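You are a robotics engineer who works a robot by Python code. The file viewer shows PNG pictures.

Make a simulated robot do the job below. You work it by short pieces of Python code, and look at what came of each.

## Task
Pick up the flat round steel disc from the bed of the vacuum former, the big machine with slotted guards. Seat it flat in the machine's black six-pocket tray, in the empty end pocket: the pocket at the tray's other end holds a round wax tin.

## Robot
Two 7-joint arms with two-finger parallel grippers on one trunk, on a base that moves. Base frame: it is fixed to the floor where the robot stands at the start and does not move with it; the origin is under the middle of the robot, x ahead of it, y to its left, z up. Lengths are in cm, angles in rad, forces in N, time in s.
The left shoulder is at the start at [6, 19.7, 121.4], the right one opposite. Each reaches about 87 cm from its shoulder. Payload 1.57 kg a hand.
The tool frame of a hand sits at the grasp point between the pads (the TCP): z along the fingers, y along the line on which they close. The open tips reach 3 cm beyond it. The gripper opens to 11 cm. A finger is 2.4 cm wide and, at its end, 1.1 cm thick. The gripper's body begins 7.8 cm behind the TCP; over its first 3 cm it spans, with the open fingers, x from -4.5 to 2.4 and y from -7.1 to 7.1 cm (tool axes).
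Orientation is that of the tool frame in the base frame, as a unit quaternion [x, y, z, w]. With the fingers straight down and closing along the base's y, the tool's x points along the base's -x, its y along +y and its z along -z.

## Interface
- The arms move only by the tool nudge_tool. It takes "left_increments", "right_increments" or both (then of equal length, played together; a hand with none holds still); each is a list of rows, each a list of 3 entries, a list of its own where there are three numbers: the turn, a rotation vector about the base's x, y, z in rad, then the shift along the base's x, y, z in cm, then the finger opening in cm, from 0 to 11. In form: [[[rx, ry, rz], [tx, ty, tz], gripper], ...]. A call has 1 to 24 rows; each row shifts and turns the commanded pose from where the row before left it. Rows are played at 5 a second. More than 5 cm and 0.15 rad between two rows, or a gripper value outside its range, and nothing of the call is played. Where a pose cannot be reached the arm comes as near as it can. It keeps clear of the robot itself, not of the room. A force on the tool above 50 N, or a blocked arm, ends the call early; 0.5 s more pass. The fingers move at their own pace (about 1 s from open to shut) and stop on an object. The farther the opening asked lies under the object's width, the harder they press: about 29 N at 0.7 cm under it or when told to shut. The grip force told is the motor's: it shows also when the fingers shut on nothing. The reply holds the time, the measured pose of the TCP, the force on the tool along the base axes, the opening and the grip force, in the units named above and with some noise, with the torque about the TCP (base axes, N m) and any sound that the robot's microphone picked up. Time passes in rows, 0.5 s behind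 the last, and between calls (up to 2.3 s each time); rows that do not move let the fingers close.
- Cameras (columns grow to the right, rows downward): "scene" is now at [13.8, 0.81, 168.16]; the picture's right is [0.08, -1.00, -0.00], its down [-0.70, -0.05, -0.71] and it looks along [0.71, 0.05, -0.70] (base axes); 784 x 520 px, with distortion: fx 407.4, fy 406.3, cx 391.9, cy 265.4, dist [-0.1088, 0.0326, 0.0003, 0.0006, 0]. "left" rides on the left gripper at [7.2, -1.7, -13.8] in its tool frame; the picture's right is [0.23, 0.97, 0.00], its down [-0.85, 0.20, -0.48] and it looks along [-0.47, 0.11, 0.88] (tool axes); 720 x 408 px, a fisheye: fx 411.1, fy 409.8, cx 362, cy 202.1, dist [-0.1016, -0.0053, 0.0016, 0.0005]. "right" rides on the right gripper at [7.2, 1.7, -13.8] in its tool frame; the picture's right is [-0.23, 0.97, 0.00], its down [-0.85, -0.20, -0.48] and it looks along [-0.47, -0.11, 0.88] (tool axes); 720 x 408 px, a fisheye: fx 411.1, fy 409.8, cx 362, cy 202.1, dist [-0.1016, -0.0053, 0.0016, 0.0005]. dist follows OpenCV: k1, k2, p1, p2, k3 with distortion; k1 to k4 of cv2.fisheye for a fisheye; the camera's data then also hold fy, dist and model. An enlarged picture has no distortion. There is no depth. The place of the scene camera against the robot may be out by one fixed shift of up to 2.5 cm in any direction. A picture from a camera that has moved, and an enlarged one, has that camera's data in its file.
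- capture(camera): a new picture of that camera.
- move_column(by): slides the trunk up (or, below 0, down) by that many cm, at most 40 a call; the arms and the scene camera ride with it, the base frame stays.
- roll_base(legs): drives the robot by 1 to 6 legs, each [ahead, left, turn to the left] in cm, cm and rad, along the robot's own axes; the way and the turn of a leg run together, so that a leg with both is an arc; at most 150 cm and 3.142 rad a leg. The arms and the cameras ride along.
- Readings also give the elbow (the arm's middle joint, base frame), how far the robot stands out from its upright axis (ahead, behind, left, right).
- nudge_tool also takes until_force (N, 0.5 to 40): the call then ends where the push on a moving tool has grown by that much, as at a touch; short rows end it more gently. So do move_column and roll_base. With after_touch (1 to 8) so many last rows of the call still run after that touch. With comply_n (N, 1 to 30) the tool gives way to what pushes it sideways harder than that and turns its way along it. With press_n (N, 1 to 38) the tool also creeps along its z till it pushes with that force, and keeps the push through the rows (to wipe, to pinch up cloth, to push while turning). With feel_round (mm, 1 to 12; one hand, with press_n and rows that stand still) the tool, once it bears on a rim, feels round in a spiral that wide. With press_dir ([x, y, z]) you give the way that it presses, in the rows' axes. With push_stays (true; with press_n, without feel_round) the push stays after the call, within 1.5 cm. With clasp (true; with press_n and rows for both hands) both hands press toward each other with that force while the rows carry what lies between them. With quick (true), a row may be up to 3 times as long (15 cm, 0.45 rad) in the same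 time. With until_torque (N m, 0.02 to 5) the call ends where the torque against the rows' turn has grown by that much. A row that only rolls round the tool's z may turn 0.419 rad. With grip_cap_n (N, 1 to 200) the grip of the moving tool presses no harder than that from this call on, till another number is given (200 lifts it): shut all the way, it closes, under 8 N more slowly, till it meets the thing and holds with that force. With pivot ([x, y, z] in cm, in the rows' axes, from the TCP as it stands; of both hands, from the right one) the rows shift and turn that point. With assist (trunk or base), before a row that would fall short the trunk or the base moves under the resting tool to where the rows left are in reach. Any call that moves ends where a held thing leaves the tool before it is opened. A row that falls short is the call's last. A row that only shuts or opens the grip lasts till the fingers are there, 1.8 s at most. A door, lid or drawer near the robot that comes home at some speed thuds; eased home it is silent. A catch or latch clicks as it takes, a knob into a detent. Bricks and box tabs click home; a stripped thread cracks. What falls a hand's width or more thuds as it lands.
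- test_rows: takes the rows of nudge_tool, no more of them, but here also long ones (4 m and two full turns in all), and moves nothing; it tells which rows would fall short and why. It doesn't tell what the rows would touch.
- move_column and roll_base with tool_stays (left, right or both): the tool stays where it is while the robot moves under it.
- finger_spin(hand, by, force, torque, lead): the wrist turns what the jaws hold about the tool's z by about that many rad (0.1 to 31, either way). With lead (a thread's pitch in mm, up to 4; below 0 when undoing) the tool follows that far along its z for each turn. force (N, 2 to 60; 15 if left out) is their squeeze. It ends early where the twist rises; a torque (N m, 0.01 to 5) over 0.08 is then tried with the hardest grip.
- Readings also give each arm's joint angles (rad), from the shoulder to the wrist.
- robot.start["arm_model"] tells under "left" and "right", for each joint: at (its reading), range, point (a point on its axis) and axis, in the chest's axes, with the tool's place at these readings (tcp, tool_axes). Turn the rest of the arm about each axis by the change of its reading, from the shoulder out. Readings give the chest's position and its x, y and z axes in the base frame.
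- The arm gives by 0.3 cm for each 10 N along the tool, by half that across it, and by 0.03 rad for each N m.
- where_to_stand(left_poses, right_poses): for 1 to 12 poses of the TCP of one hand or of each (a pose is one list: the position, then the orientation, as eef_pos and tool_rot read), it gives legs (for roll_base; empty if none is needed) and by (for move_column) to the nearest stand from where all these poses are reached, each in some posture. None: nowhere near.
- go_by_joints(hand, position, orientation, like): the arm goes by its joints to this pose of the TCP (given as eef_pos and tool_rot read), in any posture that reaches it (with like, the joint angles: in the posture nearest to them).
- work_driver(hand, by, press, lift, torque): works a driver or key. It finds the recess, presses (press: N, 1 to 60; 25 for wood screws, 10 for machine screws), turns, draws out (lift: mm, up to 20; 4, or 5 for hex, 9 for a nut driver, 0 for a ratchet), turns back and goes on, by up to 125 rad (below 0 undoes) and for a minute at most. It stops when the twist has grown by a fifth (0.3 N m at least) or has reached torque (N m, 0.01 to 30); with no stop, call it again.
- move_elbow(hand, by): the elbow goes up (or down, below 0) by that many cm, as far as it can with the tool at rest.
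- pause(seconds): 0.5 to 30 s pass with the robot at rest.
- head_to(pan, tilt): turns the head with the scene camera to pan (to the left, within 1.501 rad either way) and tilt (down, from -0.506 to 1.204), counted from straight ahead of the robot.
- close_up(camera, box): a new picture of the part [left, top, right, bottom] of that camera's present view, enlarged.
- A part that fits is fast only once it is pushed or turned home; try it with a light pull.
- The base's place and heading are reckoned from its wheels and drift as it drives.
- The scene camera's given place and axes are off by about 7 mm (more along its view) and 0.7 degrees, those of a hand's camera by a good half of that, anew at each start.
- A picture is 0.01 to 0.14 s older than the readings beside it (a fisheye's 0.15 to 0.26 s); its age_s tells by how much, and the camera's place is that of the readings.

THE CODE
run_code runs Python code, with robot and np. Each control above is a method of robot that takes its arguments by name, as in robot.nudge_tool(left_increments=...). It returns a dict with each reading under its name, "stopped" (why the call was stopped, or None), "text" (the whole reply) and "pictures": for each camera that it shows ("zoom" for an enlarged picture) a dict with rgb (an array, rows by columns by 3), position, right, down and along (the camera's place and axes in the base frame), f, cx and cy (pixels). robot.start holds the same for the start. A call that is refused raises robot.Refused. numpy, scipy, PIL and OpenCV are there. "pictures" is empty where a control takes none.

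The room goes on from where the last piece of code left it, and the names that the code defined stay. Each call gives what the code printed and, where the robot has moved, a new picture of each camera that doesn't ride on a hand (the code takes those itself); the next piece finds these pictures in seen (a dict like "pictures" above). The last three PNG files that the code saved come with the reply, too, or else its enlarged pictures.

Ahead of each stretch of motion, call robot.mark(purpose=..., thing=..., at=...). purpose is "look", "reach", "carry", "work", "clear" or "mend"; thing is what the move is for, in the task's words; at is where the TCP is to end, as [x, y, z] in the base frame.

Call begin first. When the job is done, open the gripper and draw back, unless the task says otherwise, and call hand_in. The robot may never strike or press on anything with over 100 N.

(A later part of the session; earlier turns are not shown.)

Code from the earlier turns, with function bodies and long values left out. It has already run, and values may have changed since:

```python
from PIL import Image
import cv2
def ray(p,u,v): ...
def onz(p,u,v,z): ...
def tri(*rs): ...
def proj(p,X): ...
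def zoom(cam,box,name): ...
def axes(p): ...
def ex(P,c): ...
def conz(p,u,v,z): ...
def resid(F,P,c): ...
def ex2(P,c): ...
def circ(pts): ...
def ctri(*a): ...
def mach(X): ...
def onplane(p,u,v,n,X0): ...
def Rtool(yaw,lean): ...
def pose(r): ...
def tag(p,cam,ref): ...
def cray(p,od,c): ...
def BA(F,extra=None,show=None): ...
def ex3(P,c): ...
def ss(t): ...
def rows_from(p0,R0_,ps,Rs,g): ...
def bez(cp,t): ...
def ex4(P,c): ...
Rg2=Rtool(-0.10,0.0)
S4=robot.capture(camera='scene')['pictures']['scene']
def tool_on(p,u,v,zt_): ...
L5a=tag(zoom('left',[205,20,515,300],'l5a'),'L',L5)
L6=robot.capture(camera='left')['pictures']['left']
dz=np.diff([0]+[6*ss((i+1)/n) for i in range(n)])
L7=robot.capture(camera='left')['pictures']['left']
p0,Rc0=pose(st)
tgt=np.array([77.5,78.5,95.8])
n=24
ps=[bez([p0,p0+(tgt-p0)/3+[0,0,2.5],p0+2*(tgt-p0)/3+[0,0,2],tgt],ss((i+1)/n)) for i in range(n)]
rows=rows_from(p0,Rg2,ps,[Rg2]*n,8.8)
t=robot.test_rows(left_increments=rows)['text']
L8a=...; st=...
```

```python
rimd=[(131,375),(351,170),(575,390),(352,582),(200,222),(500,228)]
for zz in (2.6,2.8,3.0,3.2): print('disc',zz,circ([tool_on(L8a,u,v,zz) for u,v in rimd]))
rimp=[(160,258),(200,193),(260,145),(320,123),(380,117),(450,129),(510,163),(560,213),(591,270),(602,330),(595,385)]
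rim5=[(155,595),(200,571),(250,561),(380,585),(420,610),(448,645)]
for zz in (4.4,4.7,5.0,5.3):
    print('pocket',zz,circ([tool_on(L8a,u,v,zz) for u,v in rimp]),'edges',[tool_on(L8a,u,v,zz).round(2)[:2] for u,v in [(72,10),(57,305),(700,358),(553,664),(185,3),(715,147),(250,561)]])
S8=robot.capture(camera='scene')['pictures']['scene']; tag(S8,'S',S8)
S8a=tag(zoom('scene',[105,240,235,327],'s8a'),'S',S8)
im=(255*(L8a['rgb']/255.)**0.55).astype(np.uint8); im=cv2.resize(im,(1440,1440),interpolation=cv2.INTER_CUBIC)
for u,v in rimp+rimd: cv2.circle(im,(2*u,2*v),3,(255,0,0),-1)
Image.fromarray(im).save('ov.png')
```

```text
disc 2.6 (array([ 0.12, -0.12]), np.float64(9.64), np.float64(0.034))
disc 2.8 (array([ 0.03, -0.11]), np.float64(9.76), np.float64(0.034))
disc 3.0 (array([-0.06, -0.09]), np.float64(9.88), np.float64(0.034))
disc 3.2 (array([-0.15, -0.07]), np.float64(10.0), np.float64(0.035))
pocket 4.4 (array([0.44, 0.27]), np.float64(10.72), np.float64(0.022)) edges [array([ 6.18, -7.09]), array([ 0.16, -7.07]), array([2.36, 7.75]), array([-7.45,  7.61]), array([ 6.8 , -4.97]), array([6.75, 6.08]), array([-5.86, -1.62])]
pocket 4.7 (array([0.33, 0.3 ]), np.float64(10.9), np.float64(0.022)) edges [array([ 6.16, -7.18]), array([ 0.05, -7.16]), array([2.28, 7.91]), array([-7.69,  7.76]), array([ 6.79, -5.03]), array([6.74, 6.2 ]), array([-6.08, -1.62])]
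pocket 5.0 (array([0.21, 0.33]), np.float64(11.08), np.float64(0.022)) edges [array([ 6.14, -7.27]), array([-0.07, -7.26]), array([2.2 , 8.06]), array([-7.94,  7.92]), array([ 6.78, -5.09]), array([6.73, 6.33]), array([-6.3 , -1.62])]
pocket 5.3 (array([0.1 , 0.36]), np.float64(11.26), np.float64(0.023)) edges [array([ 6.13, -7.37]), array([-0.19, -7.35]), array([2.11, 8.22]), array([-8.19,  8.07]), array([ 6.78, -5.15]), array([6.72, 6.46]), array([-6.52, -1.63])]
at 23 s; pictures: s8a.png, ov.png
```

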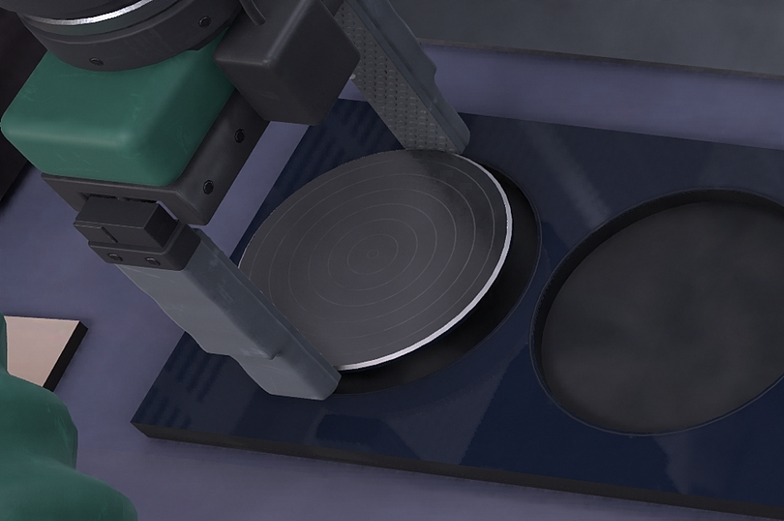

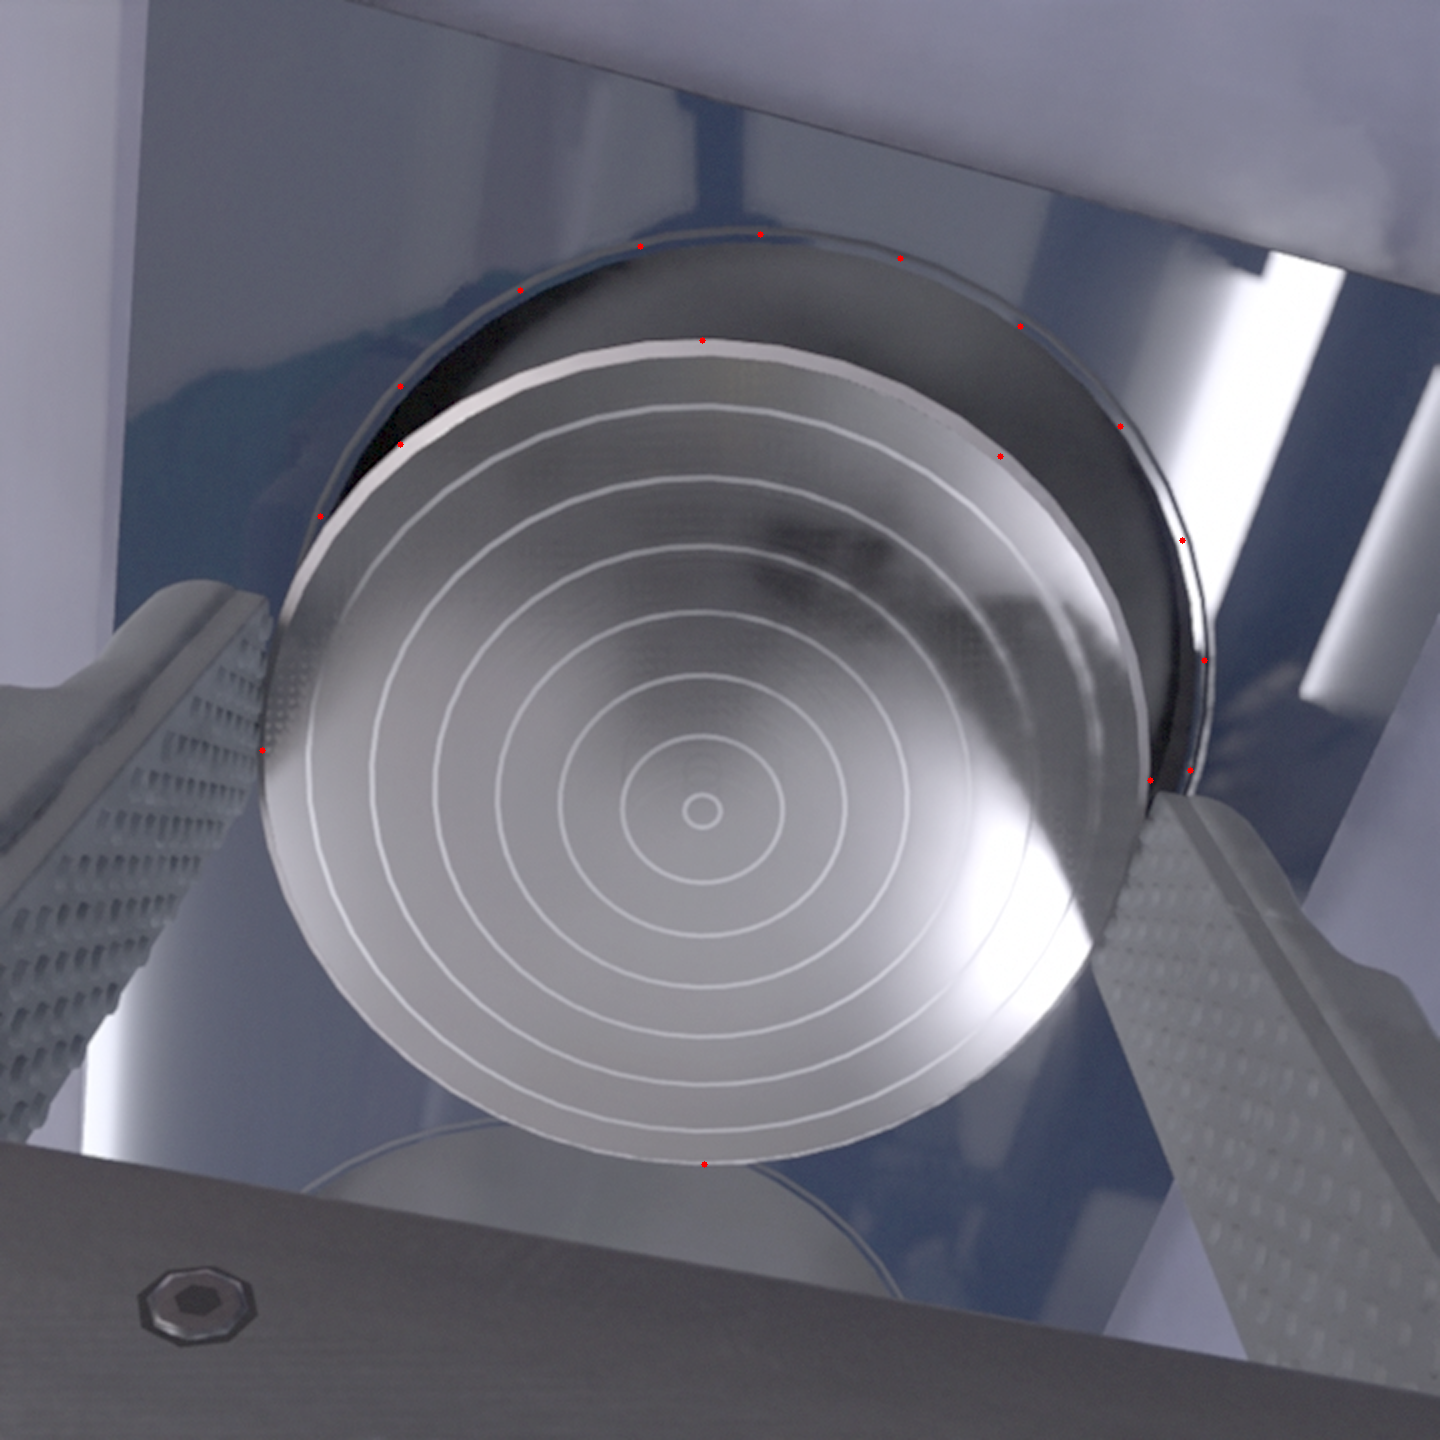

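```python
rows=[[[0,0,0],[0.22,0.12,-0.45],8.8],[[0,0,0],[0.2,0.1,-0.45],8.8],[[0,0,0],[0,0,-0.3],8.8]]+[[[0,0,0],[0,0,-0.12],8.8]]*10
st=robot.nudge_tool(left_increments=rows,until_force=4); print(st['stopped'],st['text'][:300])
L9=robot.capture(camera='left')['pictures']['left']; tag(L9,'L',L9)
L9a=tag(zoom('left',[205,20,515,300],'l9a'),'L',L9)
S9a=tag(zoom('scene',[105,240,235,327],'s9a'),'S',S8)
im=(255*(L9a['rgb']/255.)**0.55).astype(np.uint8); Image.fromarray(im).save('l9a.png')
```

```text
stopped in row 10 (left hand): the force on the tool changed by as much as was asked; the commanded pose now lies on the row's line, as far along as the tool got time: 25.1
left_eef_pos: [77.87, 78.61, 94.32]
left_tool_rot: [0.742, 0.67, -0.002, 0.001]
left_contact_force: [0.0, 0.2, -1.9]
left_ft_torque: [-0.01, -0.05, -0.02]
left_gripper_width: 9.9
left_finger_force: 28.8
left_joint angles: [1.185, 1.096, 0.288, 1.082, -0.302, 1.004, -2.154]
left_elbow: [53
at 25 s; pictures: scene, s9a.png, l9a.png
```

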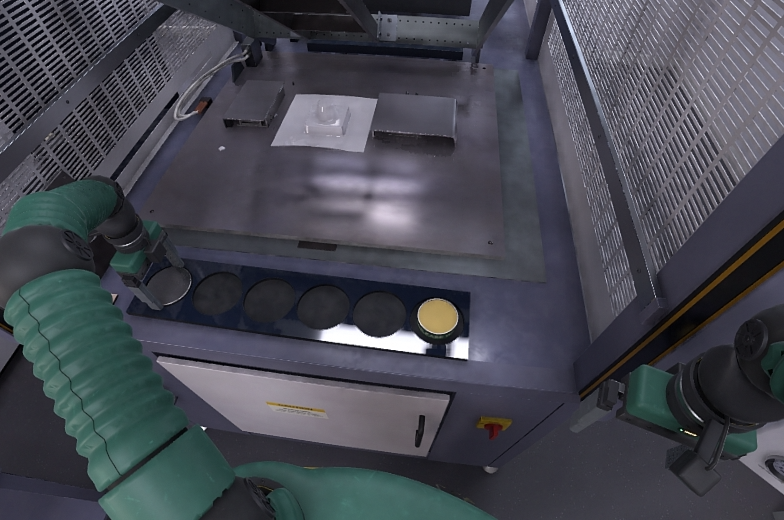

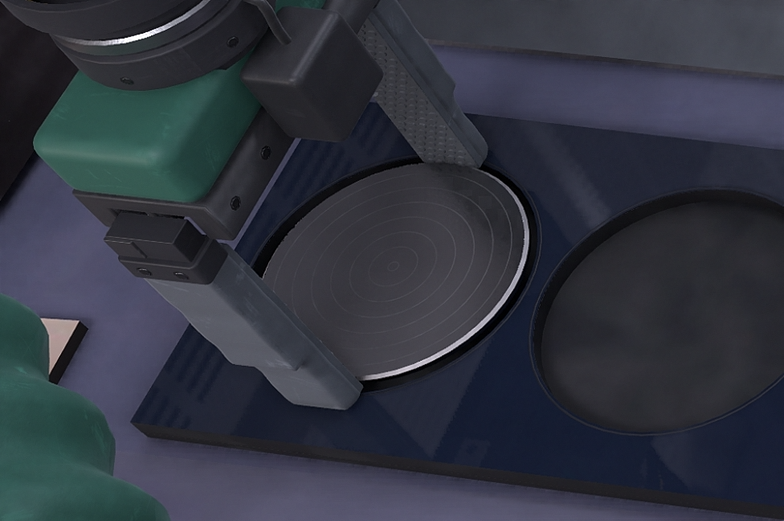

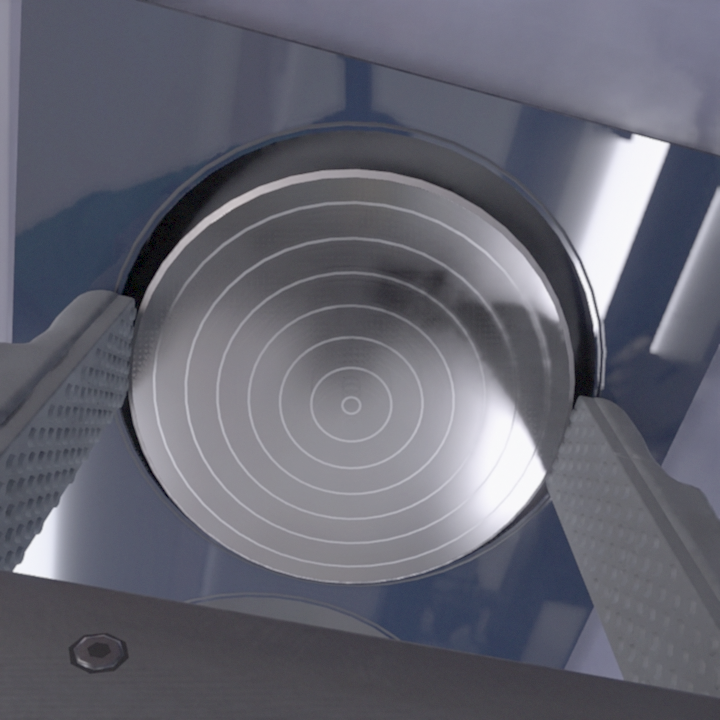

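```python
print(circ([tool_on(L9a,u,v,3.25) for u,v in [(350,125),(602,350),(352,586),(122,285),(140,462),(520,535),(200,175),(520,185)]]))
st=robot.nudge_tool(left_increments=[[[0,0,0],[0.0,0.2,0],8.8]]); print(st['stopped'],st['text'][:200])
robot.mark(purpose='clear',thing='flat round steel disc in the end pocket',at=[67,62,106])
st=robot.nudge_tool(left_increments=[[[0,0,0],[0,0,0],10.8]]); print(st['stopped'],st['text'])
L10=robot.capture(camera='left')['pictures']['left']; tag(L10,'L',L10)
L10a=tag(zoom('left',[205,20,515,300],'l10a'),'L',L10)
S10a=tag(zoom('scene',[105,240,235,327],'s10a'),'S',S8)
im=(255*(L10a['rgb']/255.)**0.55).astype(np.uint8); Image.fromarray(im).save('l10a.png')
```

```text
(array([0.17, 0.15]), np.float64(11.02), np.float64(0.046))
None time: 25.6
left_eef_pos: [77.8, 78.88, 94.21]
left_tool_rot: [0.742, 0.67, -0.003, 0.002]
left_contact_force: [0.1, 0.6, -2.9]
left_ft_torque: [0.0, -0.01, 0.01]
left_gripper_width: 9.9
left_finger_fo
None time: 26.2
left_eef_pos: [77.77, 78.88, 94.28]
left_tool_rot: [0.742, 0.67, -0.003, 0.002]
left_contact_force: [-1.0, 0.1, 0.8]
left_mean force: [0.04, -0.25, -0.6]
left_ft_torque: [-0.01, -0.01, -0.03]
left_gripper_width: 10.79
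left_finger_force: 0.0
left_joint angles: [1.187, 1.103, 0.288, 1.066, -0.302, 1.012, -2.161]
left_elbow: [53.53, 64.86, 132.44]
right_eef_pos: [43.57, 0.17, 114.77]
right_tool_rot: [0.199, 0.98, -0.001, -0.001]
right_contact_force: [0.8, 0.1, 0.4]
right_mean force: [-0.18, 0.0, 0.06]
right_ft_torque: [0.0, -0.02, -0.04]
right_gripper_width: 11.0
right_finger_force: 0.1
right_joint angles: [-0.002, -0.112, 0.086, 2.246, 0.012, 1.005, 0.08]
right_elbow: [16.81, 8.88, 152.59]
left joints allow a turn about the tool's z of: [1.047, -5.76]
trunk travel left (down, up): [-70.9, 28.1]
robot x, y, heading: [18.59, 28.69, -0.403]
stands out: [41.9, 32.7, 77.9, 30.6]
chest position: [18.95, 29.16, 121.28]
chest axes: [[0.9203, -0.3913, -0.0014], [0.3913, 0.9203, -0.0021], [0.0021, 0.0014, 1.0]]
head pan, tilt: [0.422, 0.949]
at 26 s; pictures: scene, s10a.png, l10a.png
```

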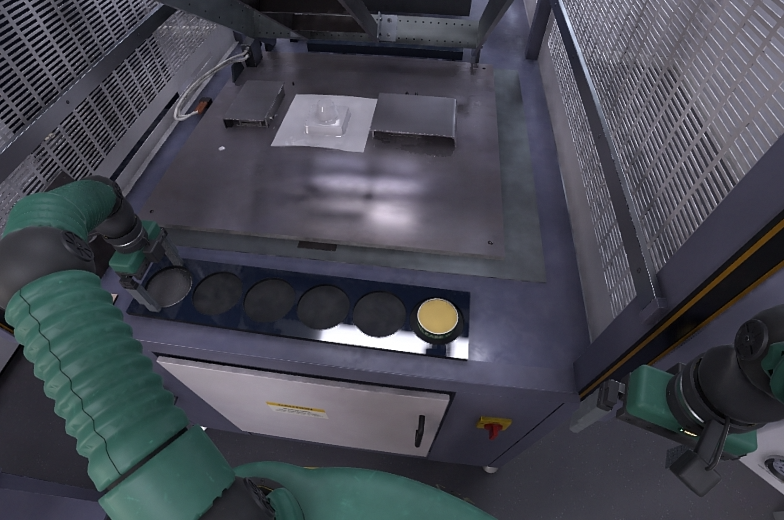

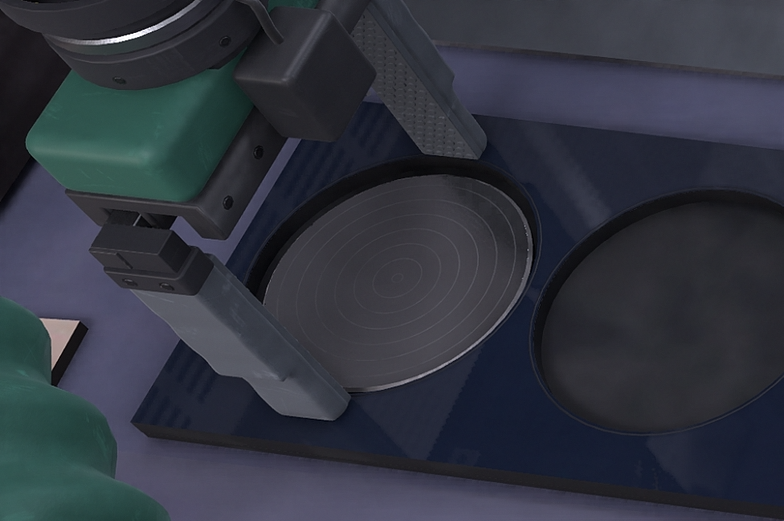

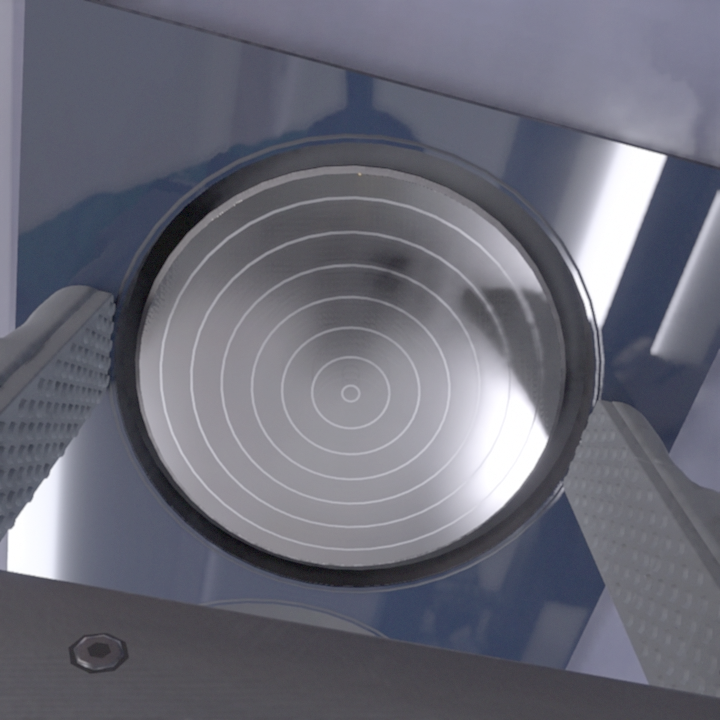

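```python
tgt=np.array([66,74,107.]); robot.mark(purpose='clear',thing='flat round steel disc in the end pocket',at=list(map(float,tgt)))
p0,_=pose(st); n=9
ps=[bez([p0,p0+[0,0,9],tgt],ss((i+1)/n)) for i in range(n)]
rows=rows_from(p0,Rg2,ps,[Rg2]*n,11)
t=robot.test_rows(left_increments=rows)['text']; print(t)
if t.startswith('every row'):
    st=robot.nudge_tool(left_increments=rows); print(st['stopped'],st['text'][:330])
    L11=robot.capture(camera='left')['pictures']['left']
    Image.fromarray(L11['rgb']).resize((1440,816),Image.LANCZOS).save('left.png')
    zoom('scene',[105,240,235,327],'s11a')
```

```text
every row is in reach
None time: 28.7
left_eef_pos: [66.1, 74.09, 106.93]
left_tool_rot: [0.742, 0.67, -0.001, 0.001]
left_contact_force: [-0.1, -0.1, 0.8]
left_ft_torque: [-0.01, -0.02, 0.01]
left_gripper_width: 10.8
left_finger_force: 0.0
left_joint angles: [1.384, 0.513, 0.351, 1.721, -0.208, 0.944, -2.22]
left_elbow: [42.85, 58.97, 147.0]
right_eef_po
at 29 s; pictures: scene, left.png, s11a.png
```

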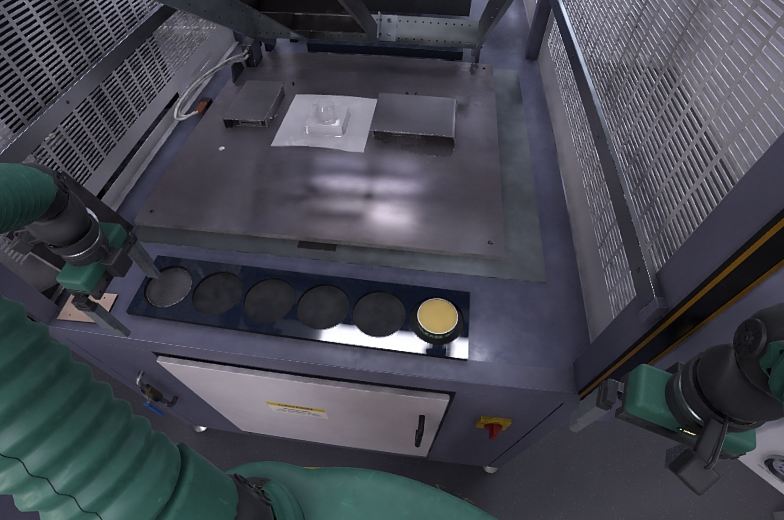

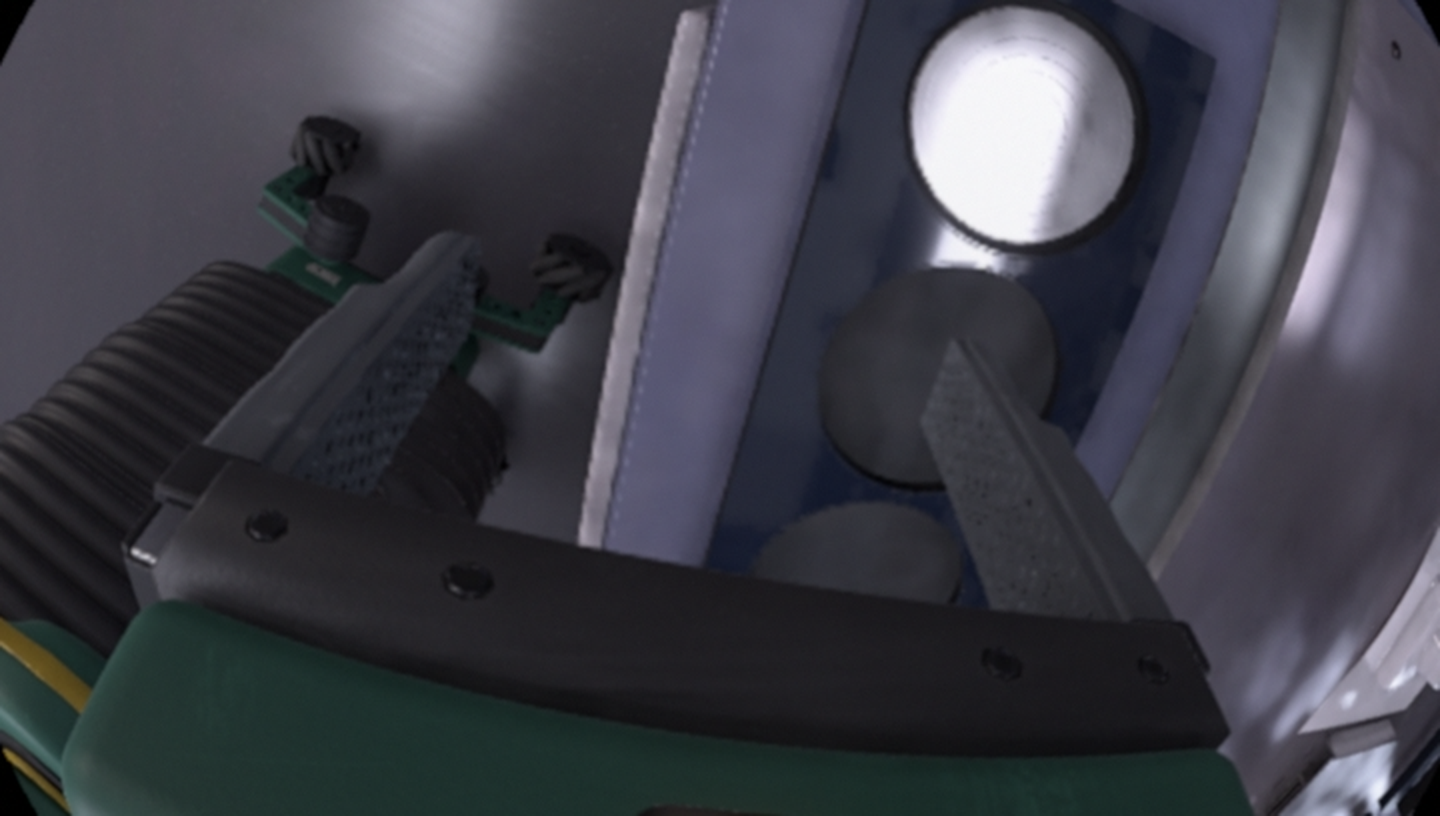

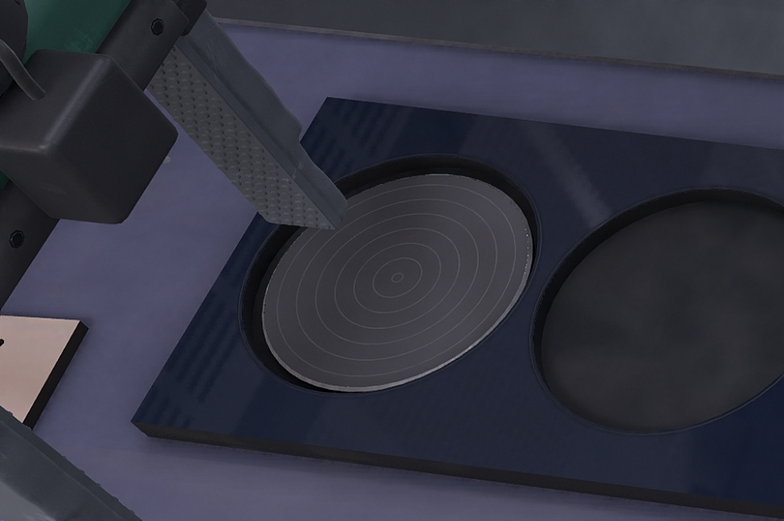

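Request:
hand_in()

```text
Handed in.
```

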